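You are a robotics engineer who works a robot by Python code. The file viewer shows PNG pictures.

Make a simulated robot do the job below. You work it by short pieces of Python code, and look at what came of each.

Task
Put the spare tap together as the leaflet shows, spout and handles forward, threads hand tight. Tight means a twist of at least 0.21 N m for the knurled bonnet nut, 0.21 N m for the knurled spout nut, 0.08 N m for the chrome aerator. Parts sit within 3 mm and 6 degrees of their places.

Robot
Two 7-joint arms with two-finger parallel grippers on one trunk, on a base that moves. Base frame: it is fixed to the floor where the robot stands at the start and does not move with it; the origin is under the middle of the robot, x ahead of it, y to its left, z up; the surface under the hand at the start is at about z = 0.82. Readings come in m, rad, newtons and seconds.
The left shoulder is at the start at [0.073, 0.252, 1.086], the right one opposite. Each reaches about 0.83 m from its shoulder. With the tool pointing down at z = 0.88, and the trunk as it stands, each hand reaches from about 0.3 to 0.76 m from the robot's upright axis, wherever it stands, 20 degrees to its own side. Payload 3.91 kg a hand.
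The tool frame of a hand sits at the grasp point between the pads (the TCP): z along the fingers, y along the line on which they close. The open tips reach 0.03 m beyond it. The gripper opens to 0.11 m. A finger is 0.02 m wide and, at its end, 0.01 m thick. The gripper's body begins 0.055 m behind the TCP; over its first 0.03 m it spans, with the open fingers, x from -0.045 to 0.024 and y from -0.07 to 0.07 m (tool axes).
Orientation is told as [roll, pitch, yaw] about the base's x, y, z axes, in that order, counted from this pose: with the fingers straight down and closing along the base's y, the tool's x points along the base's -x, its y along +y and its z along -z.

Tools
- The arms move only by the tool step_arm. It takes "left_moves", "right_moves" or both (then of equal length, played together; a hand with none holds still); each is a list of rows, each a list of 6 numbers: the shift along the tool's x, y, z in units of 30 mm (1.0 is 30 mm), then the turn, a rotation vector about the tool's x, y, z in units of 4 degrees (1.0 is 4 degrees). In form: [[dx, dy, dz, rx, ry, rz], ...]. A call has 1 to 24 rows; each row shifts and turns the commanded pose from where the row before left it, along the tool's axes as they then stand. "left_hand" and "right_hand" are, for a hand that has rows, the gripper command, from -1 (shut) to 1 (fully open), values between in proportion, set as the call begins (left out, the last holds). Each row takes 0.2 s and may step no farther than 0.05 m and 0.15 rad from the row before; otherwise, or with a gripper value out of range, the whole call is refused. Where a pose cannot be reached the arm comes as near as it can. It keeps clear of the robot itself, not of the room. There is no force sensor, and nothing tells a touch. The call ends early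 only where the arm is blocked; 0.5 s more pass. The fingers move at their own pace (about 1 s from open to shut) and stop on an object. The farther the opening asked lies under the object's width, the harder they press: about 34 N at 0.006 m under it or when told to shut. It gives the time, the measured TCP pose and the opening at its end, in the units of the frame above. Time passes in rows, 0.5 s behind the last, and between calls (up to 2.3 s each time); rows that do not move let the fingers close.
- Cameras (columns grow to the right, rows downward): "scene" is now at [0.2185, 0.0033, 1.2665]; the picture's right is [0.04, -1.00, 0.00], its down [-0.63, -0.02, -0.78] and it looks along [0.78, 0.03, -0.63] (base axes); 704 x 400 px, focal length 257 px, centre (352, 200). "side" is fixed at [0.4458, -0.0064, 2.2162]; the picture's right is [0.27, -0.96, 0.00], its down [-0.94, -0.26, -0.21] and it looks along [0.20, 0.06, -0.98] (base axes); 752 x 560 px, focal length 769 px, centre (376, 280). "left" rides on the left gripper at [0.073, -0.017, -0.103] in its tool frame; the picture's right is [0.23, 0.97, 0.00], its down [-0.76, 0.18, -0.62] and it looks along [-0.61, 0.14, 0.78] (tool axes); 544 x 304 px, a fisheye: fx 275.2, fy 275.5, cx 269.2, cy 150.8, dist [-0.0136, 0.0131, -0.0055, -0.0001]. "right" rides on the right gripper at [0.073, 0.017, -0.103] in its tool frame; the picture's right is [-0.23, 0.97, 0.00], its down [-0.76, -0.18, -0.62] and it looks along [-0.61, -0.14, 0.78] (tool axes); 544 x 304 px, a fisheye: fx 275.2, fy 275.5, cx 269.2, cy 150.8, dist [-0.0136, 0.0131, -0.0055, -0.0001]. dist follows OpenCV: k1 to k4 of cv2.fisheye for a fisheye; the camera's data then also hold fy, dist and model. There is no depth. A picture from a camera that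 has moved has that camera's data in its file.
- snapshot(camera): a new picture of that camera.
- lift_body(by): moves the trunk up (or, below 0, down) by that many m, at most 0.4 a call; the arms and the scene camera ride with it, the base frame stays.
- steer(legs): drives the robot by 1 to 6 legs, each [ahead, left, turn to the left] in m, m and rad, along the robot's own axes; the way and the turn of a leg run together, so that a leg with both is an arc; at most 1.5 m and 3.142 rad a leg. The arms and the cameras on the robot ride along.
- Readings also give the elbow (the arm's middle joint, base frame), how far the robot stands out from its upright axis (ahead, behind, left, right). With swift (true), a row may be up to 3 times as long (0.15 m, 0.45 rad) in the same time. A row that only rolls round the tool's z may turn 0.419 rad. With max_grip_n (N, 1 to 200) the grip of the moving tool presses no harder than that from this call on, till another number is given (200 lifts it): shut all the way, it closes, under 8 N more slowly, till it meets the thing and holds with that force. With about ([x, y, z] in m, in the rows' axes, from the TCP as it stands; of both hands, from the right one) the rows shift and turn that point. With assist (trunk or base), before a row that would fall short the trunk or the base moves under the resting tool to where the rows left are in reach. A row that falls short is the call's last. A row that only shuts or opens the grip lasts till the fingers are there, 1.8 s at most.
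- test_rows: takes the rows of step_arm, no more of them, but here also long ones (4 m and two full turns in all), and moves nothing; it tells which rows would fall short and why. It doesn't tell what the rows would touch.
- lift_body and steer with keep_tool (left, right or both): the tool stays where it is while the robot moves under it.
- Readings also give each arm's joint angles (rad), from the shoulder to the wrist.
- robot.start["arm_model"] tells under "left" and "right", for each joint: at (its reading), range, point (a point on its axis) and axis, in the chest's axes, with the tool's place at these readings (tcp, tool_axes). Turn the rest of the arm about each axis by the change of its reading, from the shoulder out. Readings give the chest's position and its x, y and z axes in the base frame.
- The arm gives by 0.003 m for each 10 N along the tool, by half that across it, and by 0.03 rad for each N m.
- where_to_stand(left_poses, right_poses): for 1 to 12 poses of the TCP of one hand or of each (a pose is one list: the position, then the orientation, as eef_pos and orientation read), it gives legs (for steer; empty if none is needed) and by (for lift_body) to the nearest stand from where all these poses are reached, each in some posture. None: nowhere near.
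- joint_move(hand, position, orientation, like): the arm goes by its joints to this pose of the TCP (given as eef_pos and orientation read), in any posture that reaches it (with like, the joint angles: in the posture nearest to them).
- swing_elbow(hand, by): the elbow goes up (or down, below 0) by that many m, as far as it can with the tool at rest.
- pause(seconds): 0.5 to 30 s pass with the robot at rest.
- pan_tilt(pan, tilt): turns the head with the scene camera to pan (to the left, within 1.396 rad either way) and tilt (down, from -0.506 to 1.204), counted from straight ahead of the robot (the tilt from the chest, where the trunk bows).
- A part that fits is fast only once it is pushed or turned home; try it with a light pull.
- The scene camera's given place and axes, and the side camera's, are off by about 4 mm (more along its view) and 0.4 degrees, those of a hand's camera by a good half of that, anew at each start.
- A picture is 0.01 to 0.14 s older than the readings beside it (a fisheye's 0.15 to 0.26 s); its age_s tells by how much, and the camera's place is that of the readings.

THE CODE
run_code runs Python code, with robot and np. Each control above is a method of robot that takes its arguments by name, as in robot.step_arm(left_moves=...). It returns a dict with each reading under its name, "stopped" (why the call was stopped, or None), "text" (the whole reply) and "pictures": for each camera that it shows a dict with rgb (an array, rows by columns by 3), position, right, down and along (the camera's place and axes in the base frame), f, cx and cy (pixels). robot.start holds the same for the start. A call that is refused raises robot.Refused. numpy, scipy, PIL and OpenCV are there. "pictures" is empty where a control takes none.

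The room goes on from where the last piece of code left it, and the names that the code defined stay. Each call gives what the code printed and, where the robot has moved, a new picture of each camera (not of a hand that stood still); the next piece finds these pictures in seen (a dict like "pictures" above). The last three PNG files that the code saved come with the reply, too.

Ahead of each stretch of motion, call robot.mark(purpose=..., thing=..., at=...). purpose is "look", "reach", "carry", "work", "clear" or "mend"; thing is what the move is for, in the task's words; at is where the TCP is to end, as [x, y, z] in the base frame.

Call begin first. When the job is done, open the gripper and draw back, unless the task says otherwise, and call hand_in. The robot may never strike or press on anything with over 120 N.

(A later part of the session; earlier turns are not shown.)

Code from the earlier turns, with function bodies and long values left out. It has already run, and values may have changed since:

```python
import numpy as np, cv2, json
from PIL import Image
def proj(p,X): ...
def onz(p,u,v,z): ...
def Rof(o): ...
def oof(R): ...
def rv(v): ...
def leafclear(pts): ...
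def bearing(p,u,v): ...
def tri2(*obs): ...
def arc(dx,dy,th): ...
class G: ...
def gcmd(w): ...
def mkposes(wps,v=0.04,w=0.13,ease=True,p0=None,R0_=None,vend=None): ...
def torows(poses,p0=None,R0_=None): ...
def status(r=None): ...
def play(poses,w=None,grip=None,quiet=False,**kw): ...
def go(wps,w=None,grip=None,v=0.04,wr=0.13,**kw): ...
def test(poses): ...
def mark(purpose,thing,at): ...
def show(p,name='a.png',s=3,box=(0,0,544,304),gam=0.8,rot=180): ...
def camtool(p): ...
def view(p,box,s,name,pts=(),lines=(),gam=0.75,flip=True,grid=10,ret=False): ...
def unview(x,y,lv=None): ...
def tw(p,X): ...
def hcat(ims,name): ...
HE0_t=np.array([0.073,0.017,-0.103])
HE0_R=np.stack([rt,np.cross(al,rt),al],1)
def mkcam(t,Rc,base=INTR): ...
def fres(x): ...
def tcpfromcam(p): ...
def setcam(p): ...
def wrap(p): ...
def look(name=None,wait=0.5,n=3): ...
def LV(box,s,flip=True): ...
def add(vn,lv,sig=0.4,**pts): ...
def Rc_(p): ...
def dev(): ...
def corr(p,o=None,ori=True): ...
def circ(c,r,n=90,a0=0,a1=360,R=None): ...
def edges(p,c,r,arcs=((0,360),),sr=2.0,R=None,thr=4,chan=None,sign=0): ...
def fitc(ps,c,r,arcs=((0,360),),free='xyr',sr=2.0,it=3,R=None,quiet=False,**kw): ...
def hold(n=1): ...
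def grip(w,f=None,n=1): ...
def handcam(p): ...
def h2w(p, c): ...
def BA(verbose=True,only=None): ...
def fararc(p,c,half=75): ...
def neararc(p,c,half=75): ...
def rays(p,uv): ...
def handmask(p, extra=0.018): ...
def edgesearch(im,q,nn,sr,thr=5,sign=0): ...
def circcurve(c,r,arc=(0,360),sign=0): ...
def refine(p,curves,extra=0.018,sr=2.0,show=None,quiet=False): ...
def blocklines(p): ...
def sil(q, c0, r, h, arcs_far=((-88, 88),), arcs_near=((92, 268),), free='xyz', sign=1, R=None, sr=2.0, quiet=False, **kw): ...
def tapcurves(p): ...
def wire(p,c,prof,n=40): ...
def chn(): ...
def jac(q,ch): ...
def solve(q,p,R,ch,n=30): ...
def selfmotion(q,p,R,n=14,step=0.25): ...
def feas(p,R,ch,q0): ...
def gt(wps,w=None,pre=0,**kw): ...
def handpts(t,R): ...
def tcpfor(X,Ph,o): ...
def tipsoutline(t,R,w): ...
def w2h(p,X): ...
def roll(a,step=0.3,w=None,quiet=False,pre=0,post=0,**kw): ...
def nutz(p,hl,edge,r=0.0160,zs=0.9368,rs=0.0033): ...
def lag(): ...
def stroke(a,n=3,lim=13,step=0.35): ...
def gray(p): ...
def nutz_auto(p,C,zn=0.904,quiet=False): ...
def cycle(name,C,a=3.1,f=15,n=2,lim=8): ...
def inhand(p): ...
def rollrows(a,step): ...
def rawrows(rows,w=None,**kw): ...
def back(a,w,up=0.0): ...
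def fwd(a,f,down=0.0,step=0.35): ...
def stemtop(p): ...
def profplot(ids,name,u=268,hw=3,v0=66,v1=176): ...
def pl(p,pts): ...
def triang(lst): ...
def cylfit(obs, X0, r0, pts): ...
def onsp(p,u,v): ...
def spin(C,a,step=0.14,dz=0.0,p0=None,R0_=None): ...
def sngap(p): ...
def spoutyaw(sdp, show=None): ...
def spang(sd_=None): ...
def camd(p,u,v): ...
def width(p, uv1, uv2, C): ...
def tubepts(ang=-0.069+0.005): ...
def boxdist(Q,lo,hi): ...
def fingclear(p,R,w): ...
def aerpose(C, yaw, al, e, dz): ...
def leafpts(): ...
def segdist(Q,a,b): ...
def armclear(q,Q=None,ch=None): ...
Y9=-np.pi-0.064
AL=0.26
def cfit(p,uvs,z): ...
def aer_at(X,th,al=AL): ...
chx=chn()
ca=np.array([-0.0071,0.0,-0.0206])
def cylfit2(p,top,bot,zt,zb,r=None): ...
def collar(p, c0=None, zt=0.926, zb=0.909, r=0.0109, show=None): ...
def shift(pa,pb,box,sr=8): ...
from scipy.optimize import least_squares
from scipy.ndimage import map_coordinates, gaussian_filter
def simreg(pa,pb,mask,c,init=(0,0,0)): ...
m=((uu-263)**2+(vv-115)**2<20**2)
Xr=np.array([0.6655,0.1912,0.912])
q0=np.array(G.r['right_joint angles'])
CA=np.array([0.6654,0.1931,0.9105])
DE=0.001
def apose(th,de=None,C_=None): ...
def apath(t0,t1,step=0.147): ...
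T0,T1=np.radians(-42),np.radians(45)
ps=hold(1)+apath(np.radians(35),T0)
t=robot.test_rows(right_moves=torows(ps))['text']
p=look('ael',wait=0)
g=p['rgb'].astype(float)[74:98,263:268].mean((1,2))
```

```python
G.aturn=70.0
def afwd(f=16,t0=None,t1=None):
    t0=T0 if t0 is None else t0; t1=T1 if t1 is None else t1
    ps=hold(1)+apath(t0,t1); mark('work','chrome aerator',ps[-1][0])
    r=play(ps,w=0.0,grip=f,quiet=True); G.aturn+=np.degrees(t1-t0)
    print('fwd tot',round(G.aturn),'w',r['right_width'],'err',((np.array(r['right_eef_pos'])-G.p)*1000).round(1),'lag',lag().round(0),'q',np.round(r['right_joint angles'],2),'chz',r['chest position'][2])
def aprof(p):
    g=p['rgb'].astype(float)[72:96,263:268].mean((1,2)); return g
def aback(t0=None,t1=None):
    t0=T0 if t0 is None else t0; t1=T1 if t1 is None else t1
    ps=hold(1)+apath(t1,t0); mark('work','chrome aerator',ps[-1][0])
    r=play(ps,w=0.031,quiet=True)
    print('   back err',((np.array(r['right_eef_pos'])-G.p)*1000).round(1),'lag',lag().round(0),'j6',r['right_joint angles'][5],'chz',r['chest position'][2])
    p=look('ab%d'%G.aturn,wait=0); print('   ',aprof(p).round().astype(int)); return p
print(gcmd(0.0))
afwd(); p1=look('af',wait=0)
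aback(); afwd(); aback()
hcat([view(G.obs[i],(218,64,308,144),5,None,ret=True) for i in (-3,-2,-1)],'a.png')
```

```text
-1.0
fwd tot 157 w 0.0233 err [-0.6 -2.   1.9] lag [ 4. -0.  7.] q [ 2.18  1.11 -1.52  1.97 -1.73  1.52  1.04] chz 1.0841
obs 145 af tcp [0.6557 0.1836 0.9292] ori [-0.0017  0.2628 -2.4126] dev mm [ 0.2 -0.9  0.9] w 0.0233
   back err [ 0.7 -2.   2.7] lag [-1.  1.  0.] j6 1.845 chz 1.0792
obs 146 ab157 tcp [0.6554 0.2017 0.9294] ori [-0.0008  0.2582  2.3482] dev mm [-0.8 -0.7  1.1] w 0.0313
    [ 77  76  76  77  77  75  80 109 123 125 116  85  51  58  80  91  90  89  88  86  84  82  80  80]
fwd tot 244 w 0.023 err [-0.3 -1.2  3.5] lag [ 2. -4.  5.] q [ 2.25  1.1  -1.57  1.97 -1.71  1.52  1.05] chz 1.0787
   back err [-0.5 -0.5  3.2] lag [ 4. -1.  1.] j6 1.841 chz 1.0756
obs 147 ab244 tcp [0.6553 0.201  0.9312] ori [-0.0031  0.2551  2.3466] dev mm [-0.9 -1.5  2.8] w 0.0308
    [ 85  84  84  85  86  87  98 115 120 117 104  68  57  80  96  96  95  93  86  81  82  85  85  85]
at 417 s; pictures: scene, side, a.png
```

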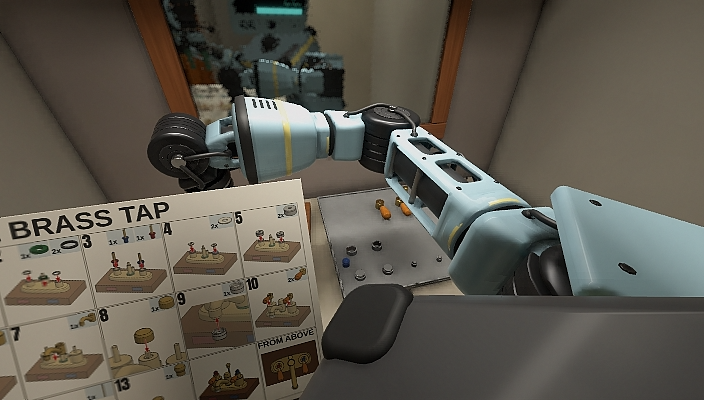

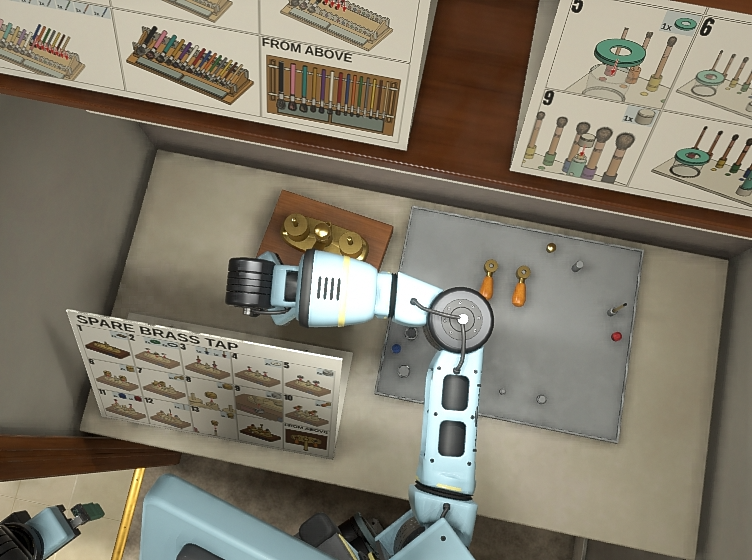

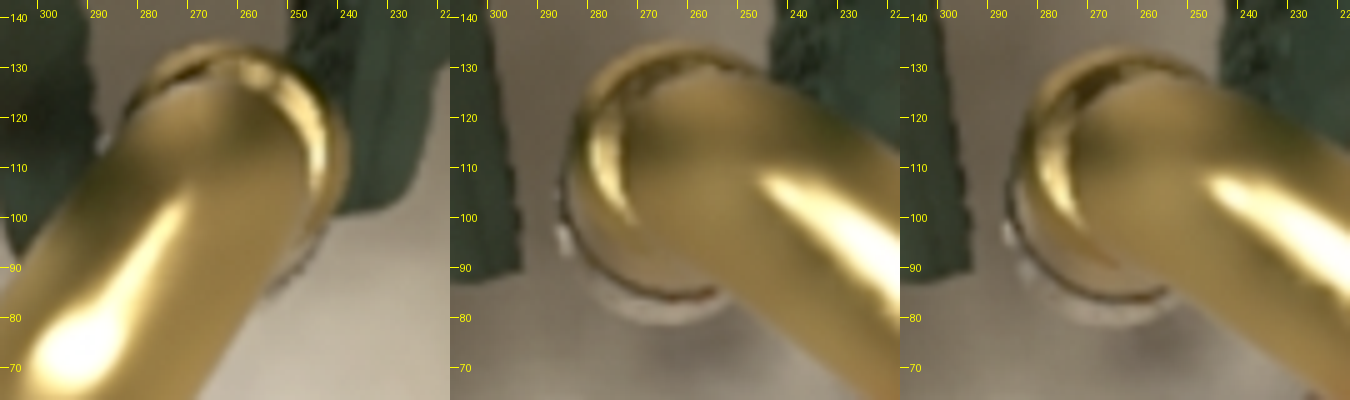

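```python
def agap(p):
    # radial profiles over the near-side arc
    g=gaussian_filter(p['rgb'].astype(float).mean(2),0.3)
    best=None
    angs=np.radians(np.arange(-105,-60,2.0))
    def prof(c,rs): return np.array([map_coordinates(g,[c[1]+r*np.sin(angs),c[0]+r*np.cos(angs)],order=3).mean() for r in rs])
    rs=np.arange(14,32,0.1)
    for du in np.arange(-2,2.1,0.5):
        pr=prof((265+du,104),rs); d=pr[(rs>17)&(rs<23)].min()
        if best is None or d<best[0]: best=(d,du,pr)
    pr=best[2]; d=np.gradient(pr,rs)
    i0=np.argmin(np.where((rs>17)&(rs<23),pr,1e9))
    def cen(sel,sg):
        w=np.maximum(0,sg*d*sel); w=np.maximum(0,w-0.3*w.max()); return (w*rs).sum()/w.sum()
    e1=cen((rs>rs[i0]-3)&(rs<rs[i0]),-1); e2=cen((rs>rs[i0])&(rs<rs[i0]+3),1); e3=cen((rs>rs[i0]+3.5)&(rs<rs[i0]+8),-1)
    return np.round([e1,e2-e1,e3-e1,best[1]],2)
for i in (140,141,144,146,147): print(i,agap(G.obs[i]))
for k in range(3):
    afwd()
    if lag()[2]<0.5: break
    print(agap(aback()), 'elb',G.r['right_elbow'])
```

```text
140 [16.66  2.5   6.88 -0.5 ]
141 [16.73  2.45  6.75 -0.5 ]
144 [19.47  2.38  6.46 -1.  ]
146 [18.7   2.44  6.71 -2.  ]
147 [19.42  2.28  6.32 -2.  ]
fwd tot 331 w 0.0231 err [-0.6 -1.2  2.5] lag [ 3. -2.  5.] q [ 2.19  1.11 -1.54  1.97 -1.73  1.52  1.05] chz 1.0855
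   back err [-2.5 -0.3  3.5] lag [ 1. -3.  5.] j6 1.841 chz 1.0804
obs 148 ab331 tcp [0.6546 0.203  0.9296] ori [-0.0035  0.2613  2.3461] dev mm [-1.6  0.5  1.3] w 0.031
    [ 81  80  80  81  81  81  90 111 123 122 113  85  57  68  89  96  95  94  92  86  80  77  78  79]
[18.55  2.72  7.13 -2.  ] elb [0.6499, -0.0741, 1.0966]
fwd tot 418 w 0.023 err [-0.4 -1.8  3.9] lag [ 4. -4.  3.] q [ 2.22  1.11 -1.54  1.97 -1.72  1.53  1.06] chz 1.0792
   back err [-2.4 -1.4  4.1] lag [ 5. -3.  4.] j6 1.852 chz 1.0749
obs 149 ab418 tcp [0.6543 0.2005 0.9316] ori [-0.0044  0.2602  2.3478] dev mm [-1.9 -2.   3.2] w 0.0307
    [ 76  75  74  74  75  88 120 129 130 114  79  54  63  82  91  91  90  88  81  74  69  69  72  77]
[19.4   3.08  7.3  -2.  ] elb [0.6491, -0.0702, 1.0925]
fwd tot 505 w 0.0228 err [-1.3 -2.6  5.6] lag [ 2. -5.  3.] q [ 2.24  1.11 -1.53  1.98 -1.71  1.55  1.05] chz 1.072
   back err [-3.  -1.3  5.2] lag [-1.  4.  4.] j6 1.836 chz 1.0752
obs 150 ab505 tcp [0.6525 0.201  0.9313] ori [0.0035 0.2604 2.3511] dev mm [-3.8 -1.5  3. ] w 0.0308
    [ 86  85  85  86  86  92 114 125 126 116 135 195 193 140  99  95  97  96  91  83  76  74  75  82]
[15.77  3.46  6.03  2.  ] elb [0.6507, -0.0684, 1.1015]
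at 437 s; pictures: scene, side
```

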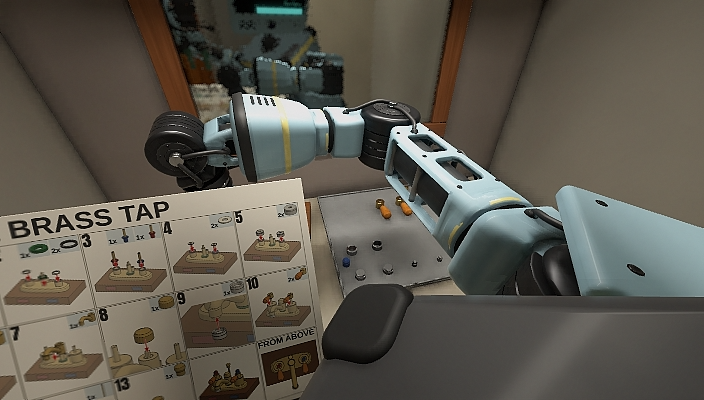

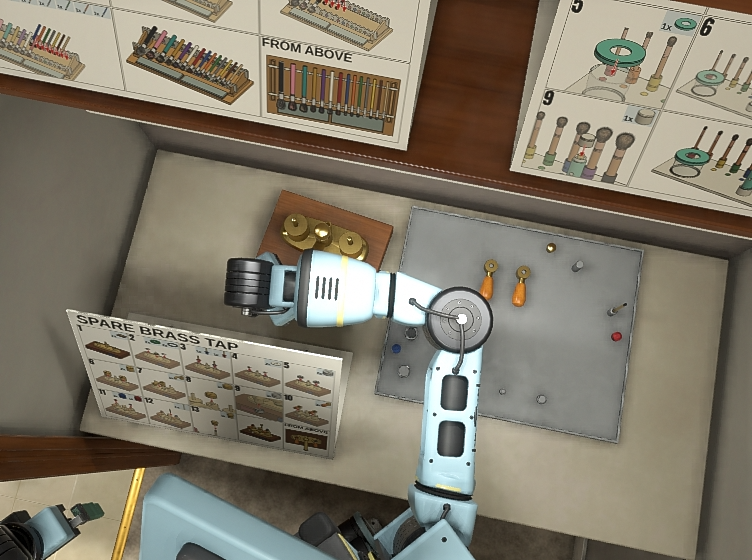

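```python
hcat([view(G.obs[i],(218,64,308,144),5,None,ret=True) for i in (144,146,147)],'a.png')
hcat([view(G.obs[i],(218,64,308,144),5,None,ret=True) for i in (148,149,150)],'b.png')
for i in (146,147,148,149,150): print(i,simreg(G.obs[144],G.obs[i],m,(263,112),(0,0,0)))
```

```text
146 (array([-1.29,  0.76, -1.47,  1.05]), np.float64(8.4))
147 (array([-0.69, -0.05, -2.95,  0.98]), np.float64(9.9))
148 (array([-5.01, -0.26, -1.8 ,  0.96]), np.float64(9.9))
149 (array([-5.61, -1.12, -2.77,  0.97]), np.float64(11.9))
150 (array([ 2.31, -1.7 , 45.63,  0.92]), np.float64(36.0))
at 437 s; pictures: a.png, b.png
```

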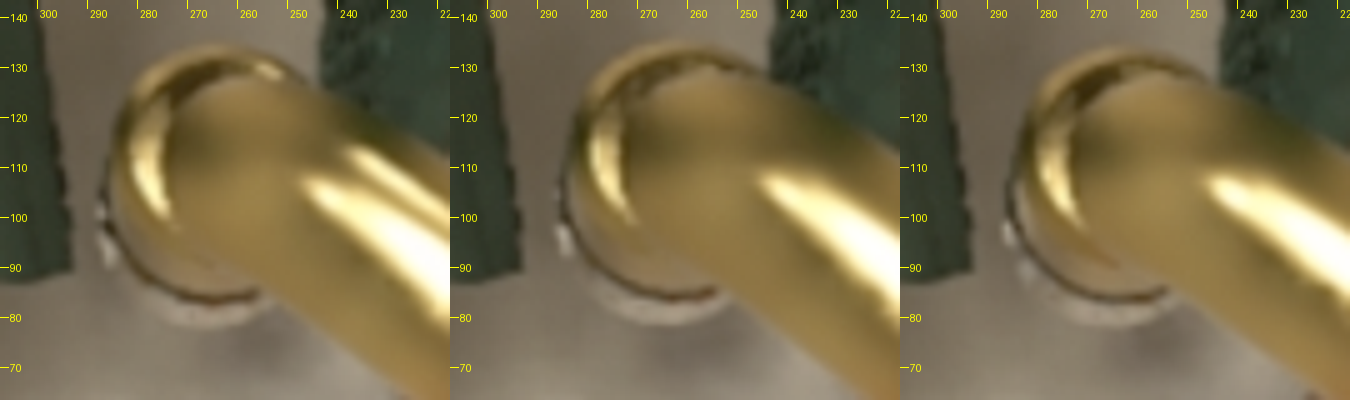

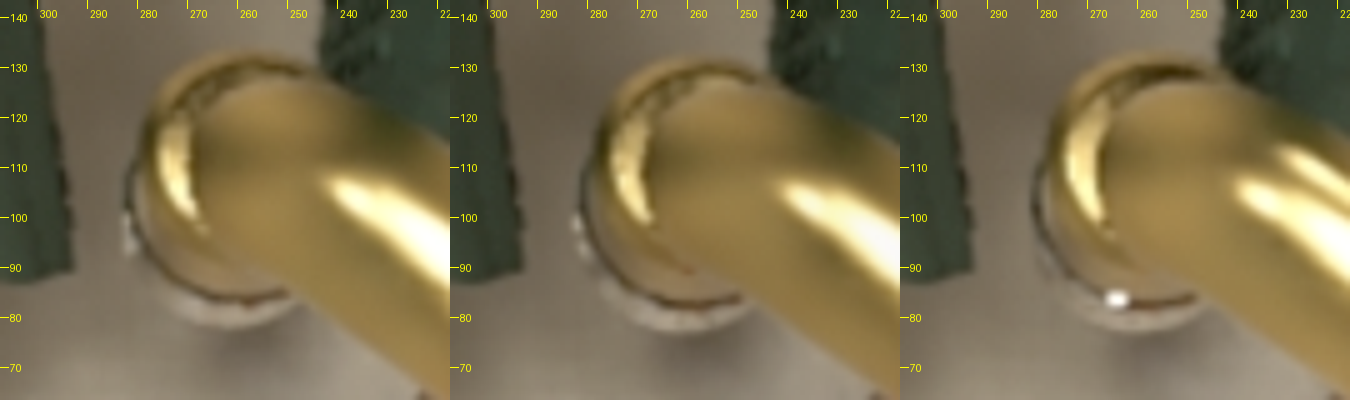

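```python
hcat([view(G.obs[i],(0,0,544,304),1.7,None,ret=True,grid=50,flip=False) for i in (144,150)],'a.png')
```

```text
at 437 s; pictures: a.png
```

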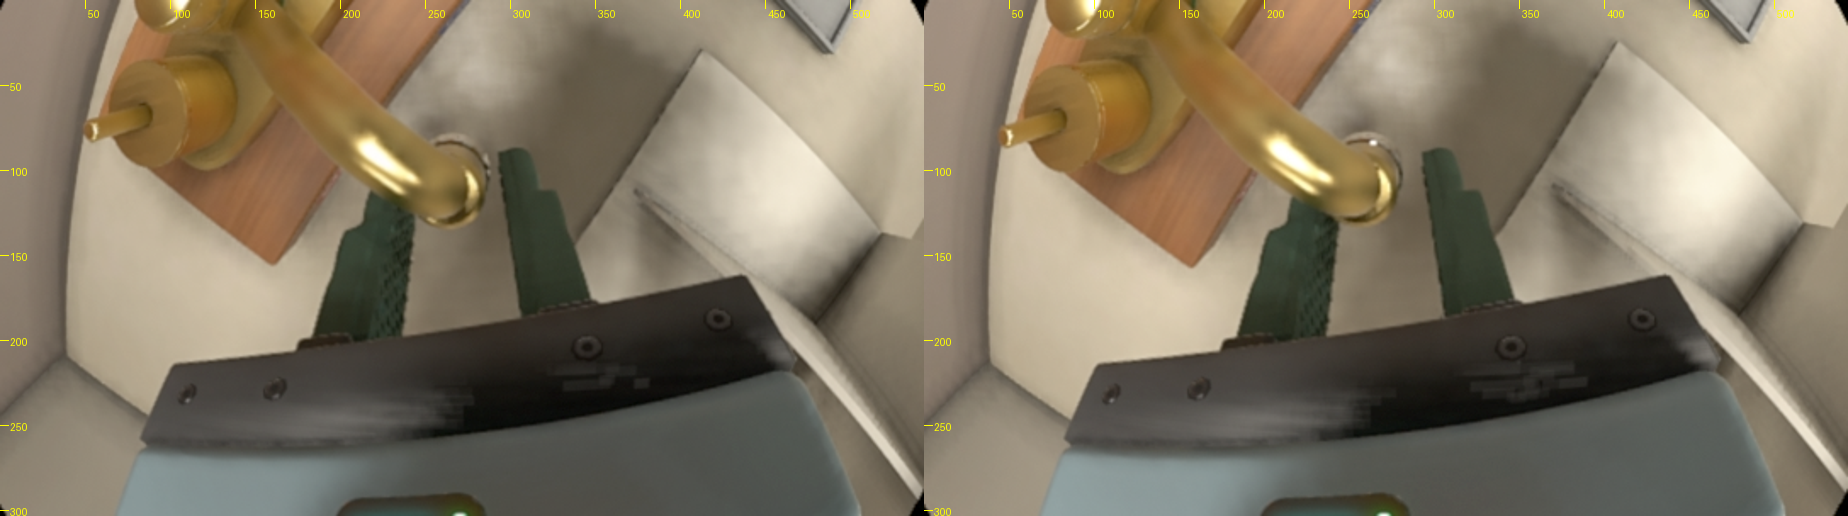

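```python
p=look('ab505b',wait=0)
feats=[((44,66,64,86),0.9375),((150,143,172,162),0.8616-0.0),((402,22,424,42),0.823),((478,18,498,38),0.83),((505,126,526,146),0.823),((364,100,386,122),0.823),((30,198,50,220),0.82),((108,84,136,104),0.87)]
def relpose(pa,pb,feats,quiet=False):
    X=[];Q=[]
    for box,z in feats:
        du,dv,s=shift(pa,pb,box,sr=10);c=((box[0]+box[2])/2,(box[1]+box[3])/2)
        if s>0.8: X.append(onz(pa,c[0],c[1],z));Q.append([c[0]+du,c[1]+dv])
    X=np.array(X);Q=np.array(Q)
    def cam(x):
        Rn=rv(x[3:])@pa['Rn'];return mkcam(pa['t']+x[:3]+Rn@(HE0_t+G.dt),Rn@HE0_R@rv(G.dr))
    f=lambda x:(proj(cam(x),X)-Q).ravel()
    r=least_squares(f,np.zeros(6),x_scale=0.001,loss='soft_l1',f_scale=0.3)
    if not quiet: print('rel',(r.x*1000).round(1),'res',np.abs(r.fun).max().round(2),len(X))
    return r.x,cam(r.x)
print(G.tap)
Xc=onz(G.obs[144],264,112,0.922);print(Xc)
for i in (146,147,148,149,150,151):
    x,c=relpose(G.obs[144],G.obs[i],feats)
    s=simreg(G.obs[144],G.obs[i],m,(264,112),tuple(proj(c,Xc)-[264,112])+(-2,))[0]
    print(i,'pred',(proj(c,Xc)-[264,112]).round(2),'seen',s[:3],'collar moved',((onz(c,264+s[0],112+s[1],0.922)-Xc)*1000).round(1))
```

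```text
obs 151 ab505b tcp [0.6525 0.201  0.9313] ori [0.0035 0.2604 2.3511] dev mm [-3.8 -1.5  3. ] w 0.0308
{'hot': False, 'cold': False, 'green': True, 'hotring': False, 'coldring': False, 'hotbase': False, 'coldbase': False}
[0.6645 0.192  0.922 ]
rel [-0.9 -0.7 -0.4 -2.4  3.6 23.6] res 0.28 8
146 pred [-1.86  0.4 ] seen [-1.31  0.76 -1.47] collar moved [-0.3  0.   0. ]
rel [  0.1   0.4   0.9  -0.8   5.9 -25.4] res 0.31 8
147 pred [ 0.04 -0.96] seen [-0.72 -0.05 -2.95] collar moved [0.1 0.6 0. ]
rel [-1.9 -0.6  0.9 -1.6  2.  -6.6] res 0.31 8
148 pred [-3.99 -1.42] seen [-5.03 -0.26 -1.8 ] collar moved [0.1 0.8 0. ]
rel [ -2.3  -0.4   1.8   4.4   4.2 -19.1] res 0.5 8
149 pred [-4.74 -2.73] seen [-5.63 -1.12 -2.81] collar moved [-0.   0.9  0. ]
rel [ -2.9  -0.7  -0.4  -2.6   9.9 -18.6] res 0.36 8
150 pred [-6.57 -1.42] seen [-6.56 -0.6  -1.13] collar moved [-0.2  0.4  0. ]
rel [ -2.9  -0.7  -0.4  -2.6   9.9 -18.6] res 0.36 8
151 pred [-6.57 -1.42] seen [-6.57 -0.6  -1.1 ] collar moved [-0.2  0.4  0. ]
at 437 s; pictures: none, as the robot has not moved
```

```python
def afwd(f=16,t0=None,t1=None):
    t0=T0 if t0 is None else t0; t1=T1 if t1 is None else t1
    a0=apose(t0); pre=[a0] if np.linalg.norm(a0[0]-G.p)>2e-4 else []
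    ps=pre+[a0]+apath(t0,t1); mark('work','chrome aerator',ps[-1][0])
    r=play(ps,w=0.0,grip=f,quiet=True); G.aturn+=np.degrees(t1-t0)
    print('fwd tot',round(G.aturn),'w',r['right_width'],'err',((np.array(r['right_eef_pos'])-G.p)*1000).round(1),'lag',lag().round(0),'q',np.round(r['right_joint angles'],2),'chz',r['chest position'][2])
def recentre(p):
    best=None
    for du in (-5,-2,1):
        s,e=simreg(G.obs[144],p,m,(264,112),(du,0,-1))
        if abs(s[2])<8 and (best is None or e<best[1]): best=(s,e)
    s=best[0]; dz=(np.array(G.r['right_eef_pos'])-G.p)[2]-0.0025
    dz=0.5*dz
    d=onz(p,264+s[0],112+s[1]+0.5*dz*1000,0.922)-onz(p,264-0.8,112+0.5,0.922)
    drift=np.array([-d[0],-d[1],dz]); print('   seen',s[:3],'drift',(drift*1000).round(1))
    if np.linalg.norm(drift)>0.0007 and np.linalg.norm(drift)<0.005: G.p=G.p+drift
recentre(G.obs[151])
afwd()
p=aback(); recentre(p)
afwd()
p=aback(); recentre(p)
hcat([view(G.obs[i],(218,64,308,144),5,None,ret=True) for i in (144,-2,-1)],'a.png')
```

```text
seen [-6.57 -0.6  -1.1 ] drift [-2.5 -1.4  1.3]
fwd tot 592 w 0.0231 err [-1.1  1.2  4.4] lag [-2.  4.  4.] q [ 2.26  1.1  -1.6   1.96 -1.7   1.51  1.05] chz 1.0792
   back err [-1.6  0.4  5. ] lag [1. 1. 7.] j6 1.827 chz 1.0775
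obs 152 ab592 tcp [0.6558 0.2034 0.9312] ori [-0.0013  0.2606  2.3481] dev mm [-0.5  0.9  2.9] w 0.031
    [ 82  81  80  80  79  78  76  76  97 118 128 129 118  81  63  77  90  90  89  87  83  74  72  74]
   seen [-3.33  0.91 -5.12] drift [-0.8 -1.1  1.2]
fwd tot 679 w 0.0232 err [0.5 0.9 3.9] lag [ 5. -1.  4.] q [ 2.23  1.1  -1.57  1.96 -1.72  1.51  1.05] chz 1.0834
   back err [0.2 1.3 2.9] lag [ 3. -1.  7.] j6 1.829 chz 1.0795
obs 153 ab679 tcp [0.6566 0.203  0.93  ] ori [-0.002   0.2579  2.3489] dev mm [0.4 0.6 1.7] w 0.0313
    [ 90  89  87  86  85  95 123 131 129 107  68  53  85  97  96  95  94  90  90  90  88  87  87  87]
   seen [-0.   -1.31 -2.11] drift [-0.1  1.   0.2]
at 449 s; pictures: scene, side, a.png
```

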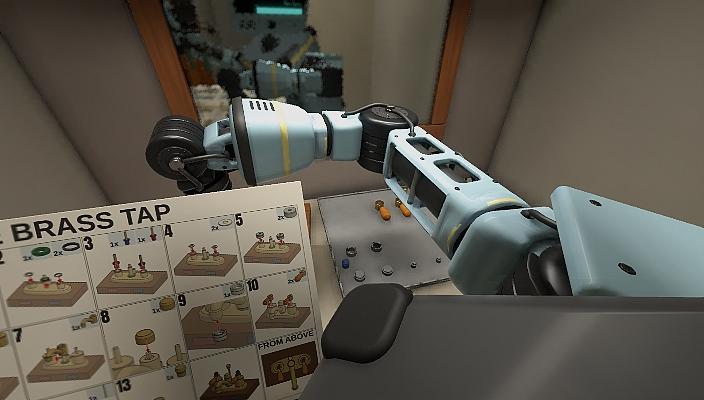

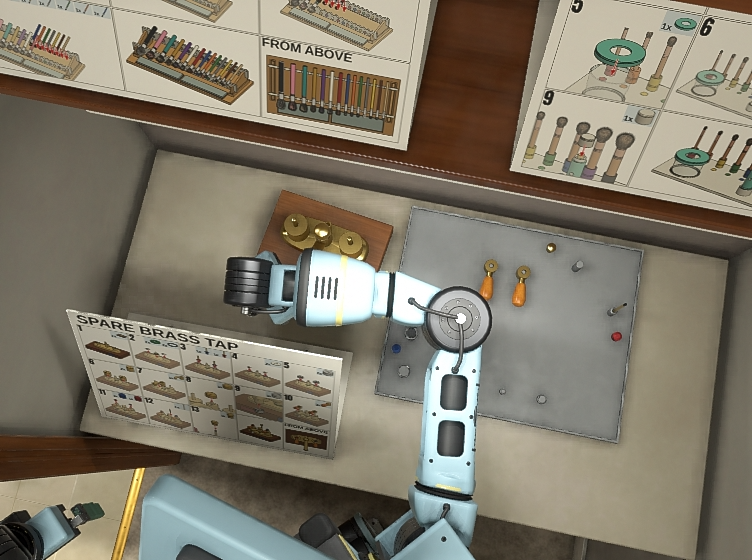

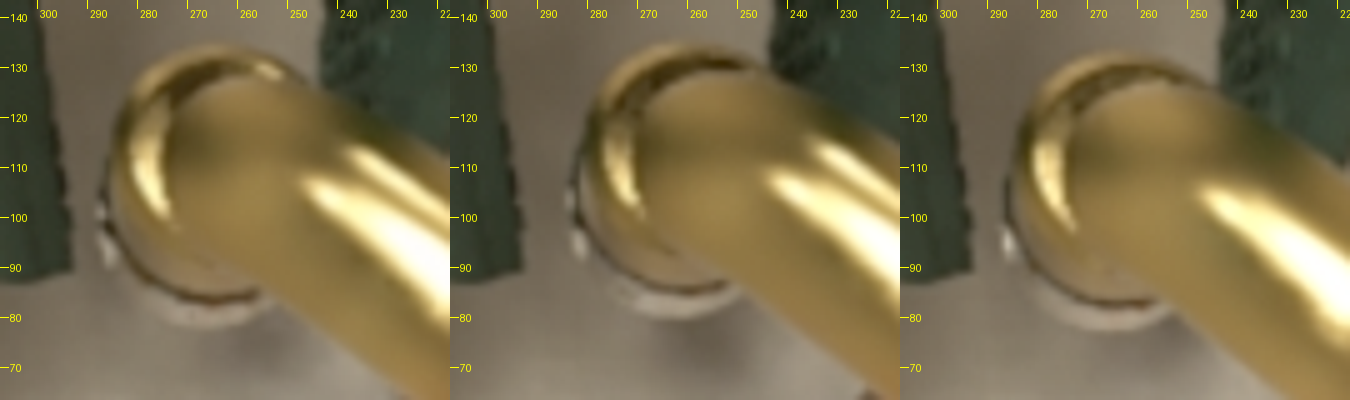

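```python
def arcprof(p,c0):
    g=p['rgb'].astype(float).mean(2)
    angs=np.radians(np.arange(-98,-40,1.5)); rs=np.arange(15,29,0.1)
    def P(c): return np.array([map_coordinates(g,[c[1]+r*np.sin(angs),c[0]+r*np.cos(angs)],order=3) for r in rs])
    # fit the circle of the dark line
    c=np.array(c0,float)
    for it in range(4):
        A=P(c); sel=(rs>17)&(rs<23.5); rm=rs[sel][np.argmin(gaussian_filter(A,(3,1))[sel],0)]
        Mx=np.stack([np.cos(angs),np.sin(angs)],1); ok=np.abs(rm-np.median(rm))<2
        c=c+np.linalg.lstsq(Mx[ok],(rm-20.5)[ok],rcond=None)[0]
    return rs,P(c),angs,c
import matplotlib; matplotlib.use('Agg')
```

```text
Traceback (most recent call last):
  File "code203", line 12, in <module>
    import matplotlib; matplotlib.use('Agg')
    ^^^^^^^^^^^^^^^^^
ModuleNotFoundError: No module named 'matplotlib'
at 449 s; pictures: none, as the robot has not moved
```

```python
idx=[141,144,146,147,148,149,150,152,153]
cen={141:(264,107),144:(265,104),146:(264,105),147:(264,104),148:(260,104),149:(259.5,103),150:(258.5,103.5),152:(262,105.5),153:(265,103)}
rowsim=[]
for i in idx:
    rs,A,angs,c=arcprof(G.obs[i],cen[i])
    pr=np.median(A[:,:22],1); d=np.gradient(pr,rs)
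    def cg(lo,hi,sg):
        w=np.maximum(0,sg*d*((rs>lo)&(rs<hi))); w=np.maximum(0,w-0.3*w.max()); return (w*rs).sum()/w.sum()
    e1,e2,e3=cg(17.5,20.5,-1),cg(20.5,23.5,1),cg(24,28.5,-1)
    print(i,G.obs[i]['name'],c.round(1),'width',round(e2-e1,2),'to bottom',round(e3-e1,2),'min/in',round(pr[(rs>19)&(rs<22)].min()/pr[(rs>17)&(rs<18)].mean(),2))
    rowsim.append(Image.fromarray(np.clip(A*1.7,0,255).astype(np.uint8)).resize((160,560),Image.BICUBIC).convert('RGB'))
hcat(rowsim,'a.png')
for i in (152,153):
    x,c=relpose(G.obs[144],G.obs[i],feats)
    s=simreg(G.obs[144],G.obs[i],m,(264,112),tuple(proj(c,Xc)-[264,112])+(-2,))[0]
    print(i,'pred',(proj(c,Xc)-[264,112]).round(2),'seen',s[:3],'collar moved',((onz(c,264+s[0],112+s[1],0.922)-Xc)*1000).round(1))
```

```text
141 aei [264.  106.8] width 2.35 to bottom 6.69 min/in 0.51
144 ael [264.9 104. ] width 2.32 to bottom 6.62 min/in 0.46
146 ab157 [262.7 104.7] width 2.4 to bottom 6.83 min/in 0.54
147 ab244 [263.4 104.1] width 2.27 to bottom 6.42 min/in 0.57
148 ab331 [259.8 104.1] width 2.26 to bottom 6.48 min/in 0.58
149 ab418 [259.1 102.9] width 2.28 to bottom 6.5 min/in 0.51
150 ab505 [257.9 102.9] width 2.21 to bottom 6.52 min/in 0.57
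152 ab592 [260.5 106. ] width 2.41 to bottom 6.57 min/in 0.69
153 ab679 [263.9 103.2] width 2.19 to bottom 6.33 min/in 0.56
rel [ -0.5   1.1   2.3  -1.6   5.4 -13.7] res 0.25 8
152 pred [ 0.11 -3.64] seen [-3.43  1.02 -4.39] collar moved [0.3 3.  0. ]
rel [-0.6  2.3  0.7  1.7  3.  26.1] res 0.33 8
153 pred [ 2.32 -5.02] seen [-0.   -1.31 -2.11] collar moved [-0.1  2.2  0. ]
at 449 s; pictures: a.png
```

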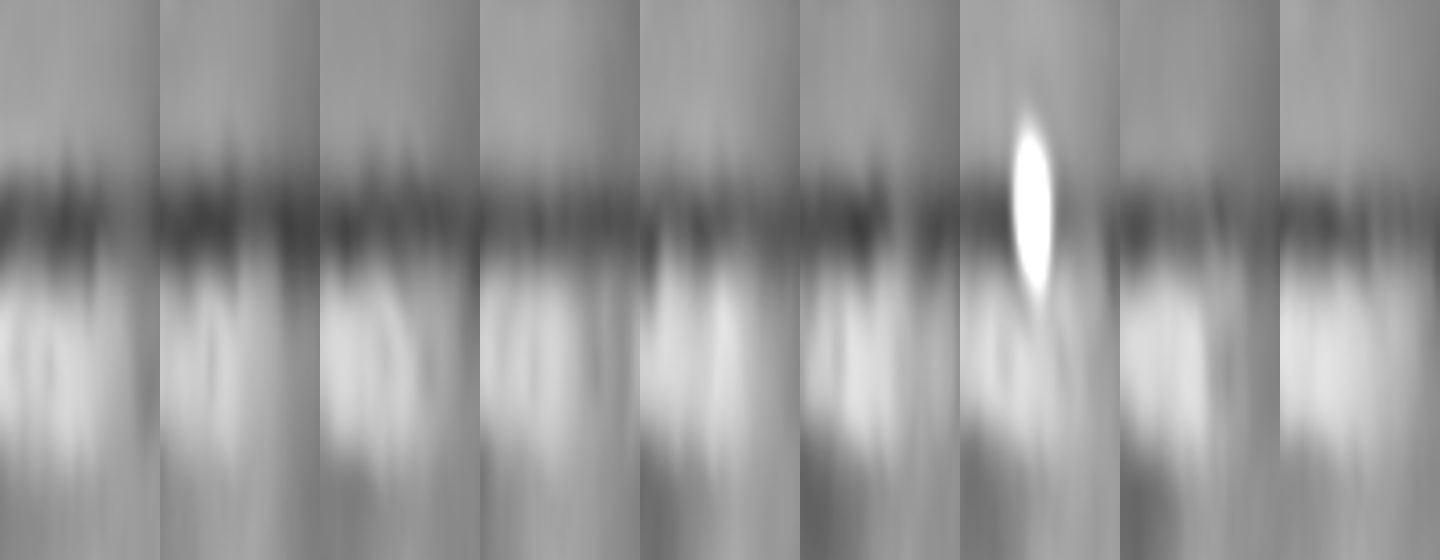

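```python
n=11
ps=[apose(T0),apose(T0)]+[apose(T0+(T1-T0)*k/n,C_=CA+[0,-0.0008*k/n,0]) for k in range(1,n+1)]
mark('work','chrome aerator',ps[-1][0])
r=play(ps,w=0.0,grip=21); G.aturn+=87; print(lag())
pe=look('af766',wait=0)
for pos,yaw,al in (((0.685,0.08,0.95),-2.42,0.26),((0.68,0.08,0.95),-2.6,0.2),((0.69,0.09,0.95),-2.42,0.1),((0.70,0.08,0.94),-2.42,0.0),((0.69,0.07,0.93),-2.5,0.0)):
    c=handcam(np.array(pos),[0,al,yaw]) if True else None
    X=np.array([0.665,0.192,0.91]); d=X-c['position']
    print(pos,yaw,al,proj(c,X).round(0),'px/mm',np.linalg.norm(proj(c,X+[0,0,0.001])-proj(c,X)).round(2),'az',np.degrees(np.arctan2(-d[1],-d[0])).round(0))
```

```text
t 451.9 pos [0.654  0.183  0.9327] ori [-0.004, 0.256, -2.417] w 0.023 | err mm [-1.5 -0.6  4.4] mrad [0. 6. 4.] 
   q [2.197, 1.105, -1.55, 1.965, -1.723, 1.511, 1.051] elb [0.6511, -0.1564, 1.0934] chest [0.1089, 0.0193, 1.0885] 
[0.2535 5.5583 4.2151]
obs 154 af766 tcp [0.6537 0.1839 0.931 ] ori [-0.0052  0.2558 -2.4173] dev mm [-1.9  0.3  2.6] w 0.023
Traceback (most recent call last):
  File "code205", line 7, in <module>
    c=handcam(np.array(pos),[0,al,yaw]) if True else None
      ~~~~~~~^^^^^^^^^^^^^^^^^^^^^^^^^^
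TypeError: handcam() takes 1 positional argument but 2 were given
at 452 s; pictures: scene, right, side
```

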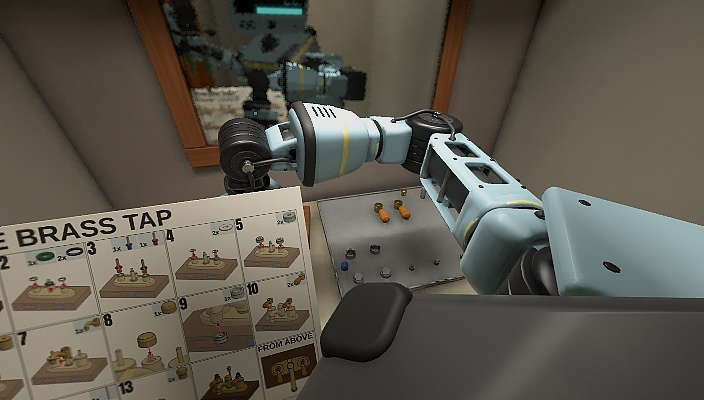

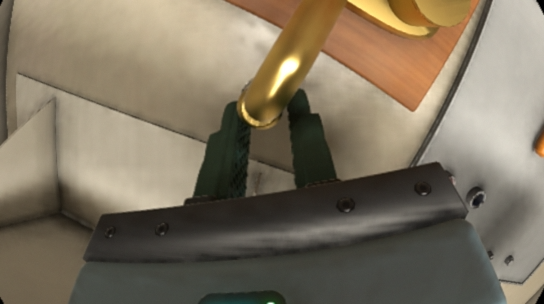

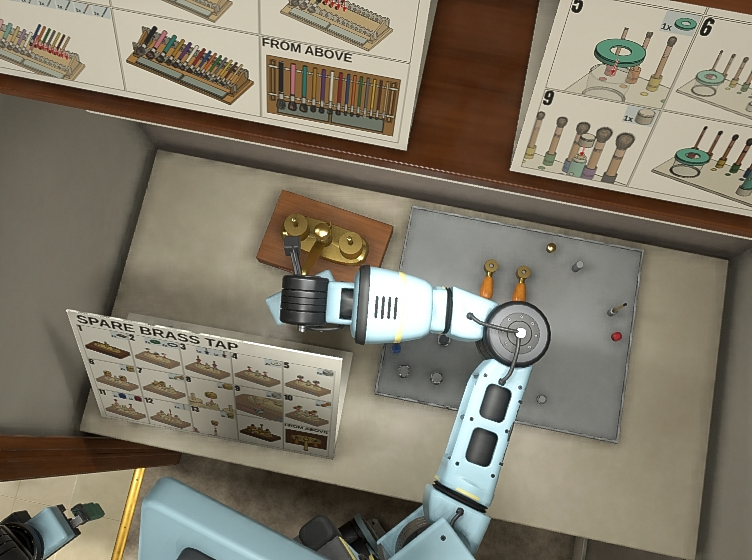

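```python
def camat(pos,o):
    Rn=Rof(o) if np.ndim(o)==1 else o
    # same convention as in the observations
    Rn=Rn@(Rof(oof(G.obs[-1]['Rn'])).T@G.obs[-1]['Rn'])
    return mkcam(np.array(pos)+Rn@(HE0_t+G.dt),Rn@HE0_R@rv(G.dr))
c=camat(G.obs[-1]['t'],oof(G.obs[-1]['Rn'])); print(c['position'],G.obs[-1]['position'])
X=np.array([0.665,0.192,0.91])
for pos,yaw,al in (((0.685,0.08,0.95),-2.42,0.26),((0.68,0.08,0.95),-2.6,0.2),((0.69,0.09,0.95),-2.42,0.1),((0.70,0.08,0.94),-2.42,0.0),((0.69,0.07,0.93),-2.5,0.0),((0.69,0.08,0.92),-2.42,0.1),((0.70,0.09,0.92),-2.42,0.1)):
    c=camat(pos,[0,al,yaw]); d=X-c['position']
    print(pos,yaw,al,proj(c,X).round(0),'px/mm',np.linalg.norm(proj(c,X+[0,0,0.001])-proj(c,X)).round(2),'az',np.degrees(np.arctan2(-d[1],-d[0])).round(0))
def chk(ps,w):
    q=np.array(G.r['right_joint angles']); off=np.array(G.r['right_eef_pos'])-G.p
    for p_,R_ in ps:
        q,e,pts=solve(q,p_+off,R_,chx)
        print(p_.round(4),np.round(oof(R_),2),'fing',round(fingclear(p_+off,R_,w)*1000,1),'arm',armclear(q),'j6',q[5].round(2),'j7',q[6].round(2))
aw=np.array([np.cos(-2.42),np.sin(-2.42),0])
W1=G.p+aw*0.019
ps=mkposes([(W1,[0,0.14,-2.42]),((0.648,0.14,0.926),[0,0.08,-2.42]),((0.695,0.085,0.922),[0,0.05,-2.42])],v=0.02)
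chk(ps,0.034)
```

```text
[0.7019 0.2011 1.0523] [0.7019 0.2011 1.0523]
(0.685, 0.08, 0.95) -2.42 0.26 [112.  67.] px/mm 0.83 az -55.0
(0.68, 0.08, 0.95) -2.6 0.2 [108.  87.] px/mm 0.87 az -55.0
(0.69, 0.09, 0.95) -2.42 0.1 [112.  74.] px/mm 0.91 az -40.0
(0.7, 0.08, 0.94) -2.42 0.0 [83. 86.] px/mm 1.08 az -36.0
(0.69, 0.07, 0.93) -2.5 0.0 [66. 89.] px/mm 1.17 az -43.0
(0.69, 0.08, 0.92) -2.42 0.1 [73. 85.] px/mm 1.19 az -44.0
(0.7, 0.09, 0.92) -2.42 0.1 [ 84. 106.] px/mm 1.18 az -37.0
[0.6458 0.1779 0.9283] [ 0.    0.2  -2.42] fing 9.0 arm [ 12. 116.  31.  34.  38.  39. 163.] j6 1.54 j7 1.06
[0.6418 0.1644 0.9281] [-0.    0.13 -2.42] fing 19.6 arm [  8. 118.  35.  38.  43.  45. 166.] j6 1.58 j7 1.04
[0.6464 0.145  0.9264] [ 0.    0.09 -2.42] fing 26.6 arm [  9. 121.  44.  46.  51.  50. 175.] j6 1.6 j7 1.0
[0.6531 0.1284 0.9251] [ 0.    0.07 -2.42] fing 33.0 arm [ 25. 127.  51.  57.  60.  57. 183.] j6 1.6 j7 0.96
[0.6632 0.113  0.924 ] [ 0.    0.07 -2.42] fing 40.2 arm [ 43. 138.  61.  67.  72.  66. 190.] j6 1.61 j7 0.92
[0.6767 0.0988 0.923 ] [ 0.    0.06 -2.42] fing 50.7 arm [ 63. 153.  74.  79.  87.  79. 195.] j6 1.61 j7 0.86
[0.6888 0.0892 0.9223] [ 0.    0.05 -2.42] fing 59.7 arm [ 77. 167.  86.  92.  99.  91. 198.] j6 1.61 j7 0.81
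[0.695 0.085 0.922] [ 0.    0.05 -2.42] fing 59.7 arm [ 82. 174.  93.  98. 104.  97. 199.] j6 1.61 j7 0.78
at 452 s; pictures: none, as the robot has not moved
```

```python
W1=G.p+aw*0.015
ps=hold(1)+mkposes([(W1,[0,0.12,-2.42]),((0.650,0.145,0.926),[0,0.04,-2.42]),((0.69,0.08,0.922),[0,0.05,-2.42])],v=0.022,w=0.08)
chk(ps,0.034)
mark('clear','chrome aerator',ps[-1][0])
t=robot.test_rows(right_moves=torows(ps))['text']; assert 'every row' in t
play(ps,w=0.034)
p=look('aeside',n=5)
u,v=proj(p,X)
view(p,(u-35,v-35,u+35,v+35),12,'a.png',gam=0.7)
print(spang())
```

```text
[0.6555 0.1836 0.9283] [ 0.    0.26 -2.42] fing 3.7 arm [ 18. 119.  33.  35.  38.  40. 164.] j6 1.51 j7 1.06
[0.6507 0.1828 0.9283] [ 0.    0.23 -2.42] fing 4.5 arm [ 17. 119.  32.  36.  38.  40. 162.] j6 1.53 j7 1.06
[0.6453 0.1782 0.9283] [ 0.    0.16 -2.42] fing 9.3 arm [ 16. 121.  35.  39.  42.  44. 160.] j6 1.56 j7 1.05
[0.6449 0.1685 0.928 ] [-0.    0.1  -2.42] fing 16.3 arm [ 16. 125.  39.  46.  48.  50. 162.] j6 1.59 j7 1.02
[0.6493 0.1474 0.9262] [ 0.    0.05 -2.42] fing 23.6 arm [ 12. 127.  49.  55.  56.  58. 171.] j6 1.62 j7 0.98
[0.6555 0.1298 0.9249] [ 0.    0.04 -2.42] fing 30.8 arm [ 26. 131.  58.  63.  64.  62. 180.] j6 1.62 j7 0.94
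[0.6641 0.1128 0.9238] [ 0.    0.04 -2.42] fing 40.3 arm [ 44. 140.  65.  70.  74.  69. 189.] j6 1.62 j7 0.91
[0.6752 0.0967 0.9228] [ 0.    0.05 -2.42] fing 53.0 arm [ 63. 152.  74.  79.  87.  79. 196.] j6 1.62 j7 0.86
[0.685  0.0852 0.9222] [ 0.    0.05 -2.42] fing 62.8 arm [ 73. 164.  83.  88.  98.  88. 200.] j6 1.62 j7 0.82
[0.69  0.08  0.922] [ 0.    0.05 -2.42] fing 64.2 arm [ 77. 170.  87.  93. 103.  93. 201.] j6 1.62 j7 0.79
t 454.6 pos [0.6891 0.0797 0.9252] ori [0.001, 0.049, -2.414] w 0.0338 | err mm [-0.9 -0.3  3.2] mrad [-1.  0.  6.] 
   q [2.164, 1.337, -1.508, 1.937, -1.559, 1.63, 0.785] elb [0.6367, -0.229, 1.0832] chest [0.1089, 0.0193, 1.0885] 
obs 155 aeside tcp [0.6896 0.0812 0.9236] ori [-0.0008  0.0515 -2.4121] dev mm [-0.4  1.2  1.6] w 0.0338
(np.float64(298.81), np.float64(287.58), np.float64(109.4))
at 455 s; pictures: scene, right, side, a.png
```

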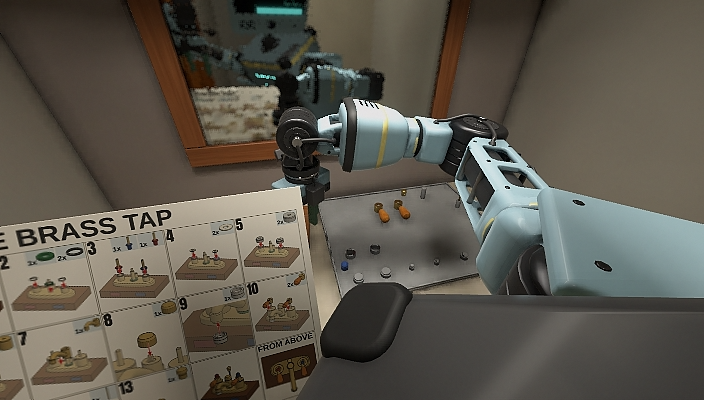

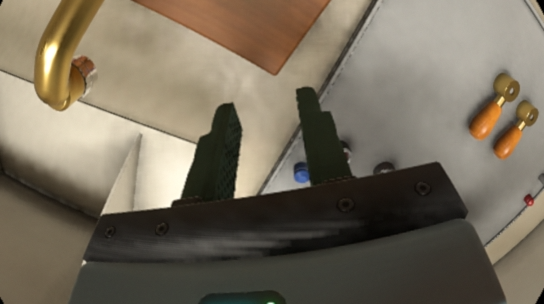

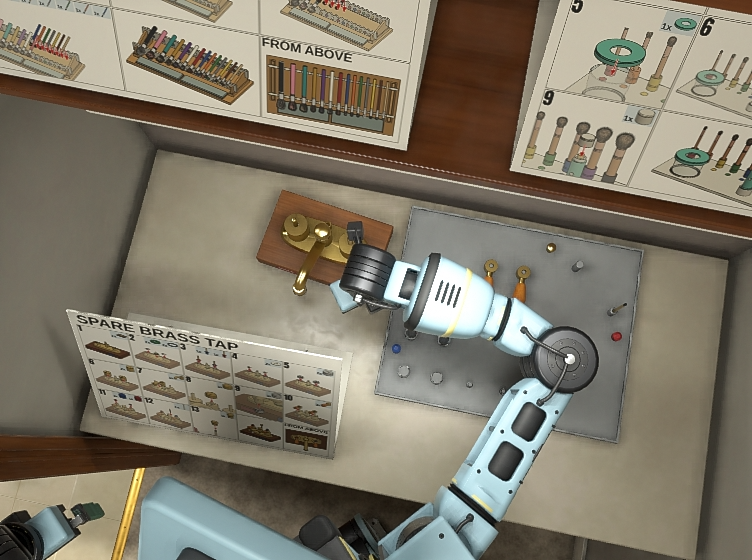

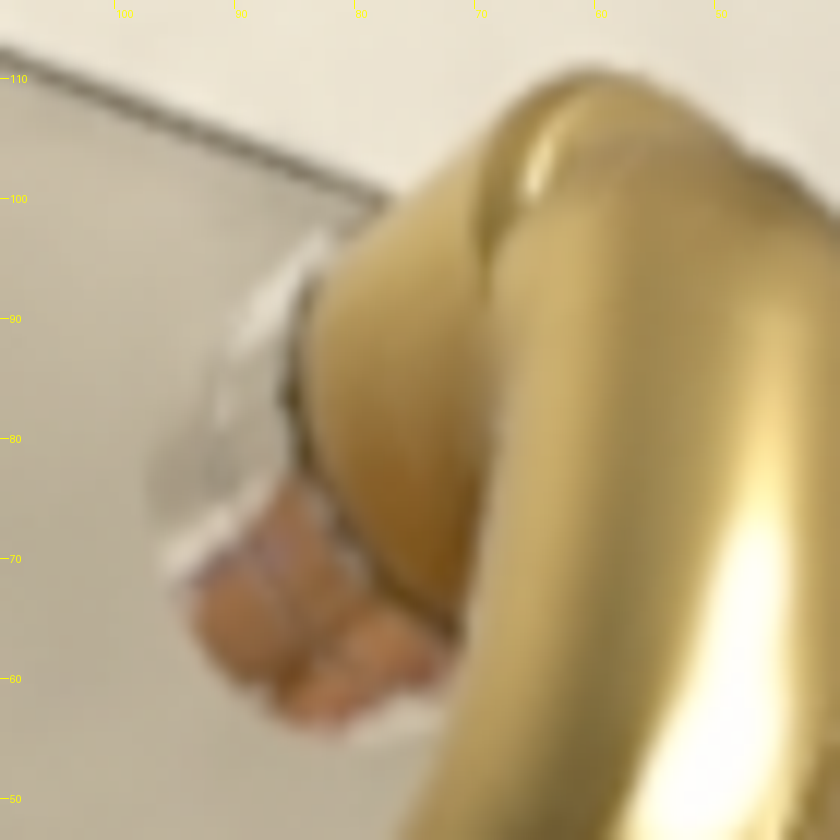

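```python
p=G.obs[155]; refine(p,tapcurves(p),extra=0.03)
for xy in ((0.6659,0.1922),(0.6659,0.195)):
    pass
L1=wire(p,[0.6659,0.1922,0],[(0.927,0.0109),(0.912,0.0109)]);L2=wire(p,[0.6659,0.1922,0],[(0.912,0.0118),(0.898,0.0118)])
view(p,(40,45,110,115),12,'a.png',gam=0.7,lines=list(L1)+list(L2))
s=robot.snapshot(camera='side')['pictures']['side']
Image.fromarray(s['rgb'][205:305,260:370]).resize((990,900),Image.BICUBIC).save('b.png')
print([ (i,o['name']) for i,o in enumerate(G.obs) if 110<i<134])
```

```text
  refine [ 0.9  0.4 -0.4 -0.1 -0.5 -1. ] n 32 med 0.13 bias [(2, 15, -0.0), (3, 17, 0.15)]
[(111, 'spf'), (112, 'spg'), (113, 'sna'), (114, 'snb'), (115, 'snc'), (116, 'snd'), (117, 'sne'), (118, 'snf'), (119, 'sng'), (120, 'snh0'), (121, 'snh1'), (122, 'sni'), (123, 'snj'), (124, 'snk'), (125, 'snl'), (126, 'snm'), (127, 'snn'), (128, 'spush'), (129, 'sno'), (130, 'snp'), (131, 'snq'), (132, 'snr'), (133, 'aea')]
at 455 s; pictures: a.png, b.png
```

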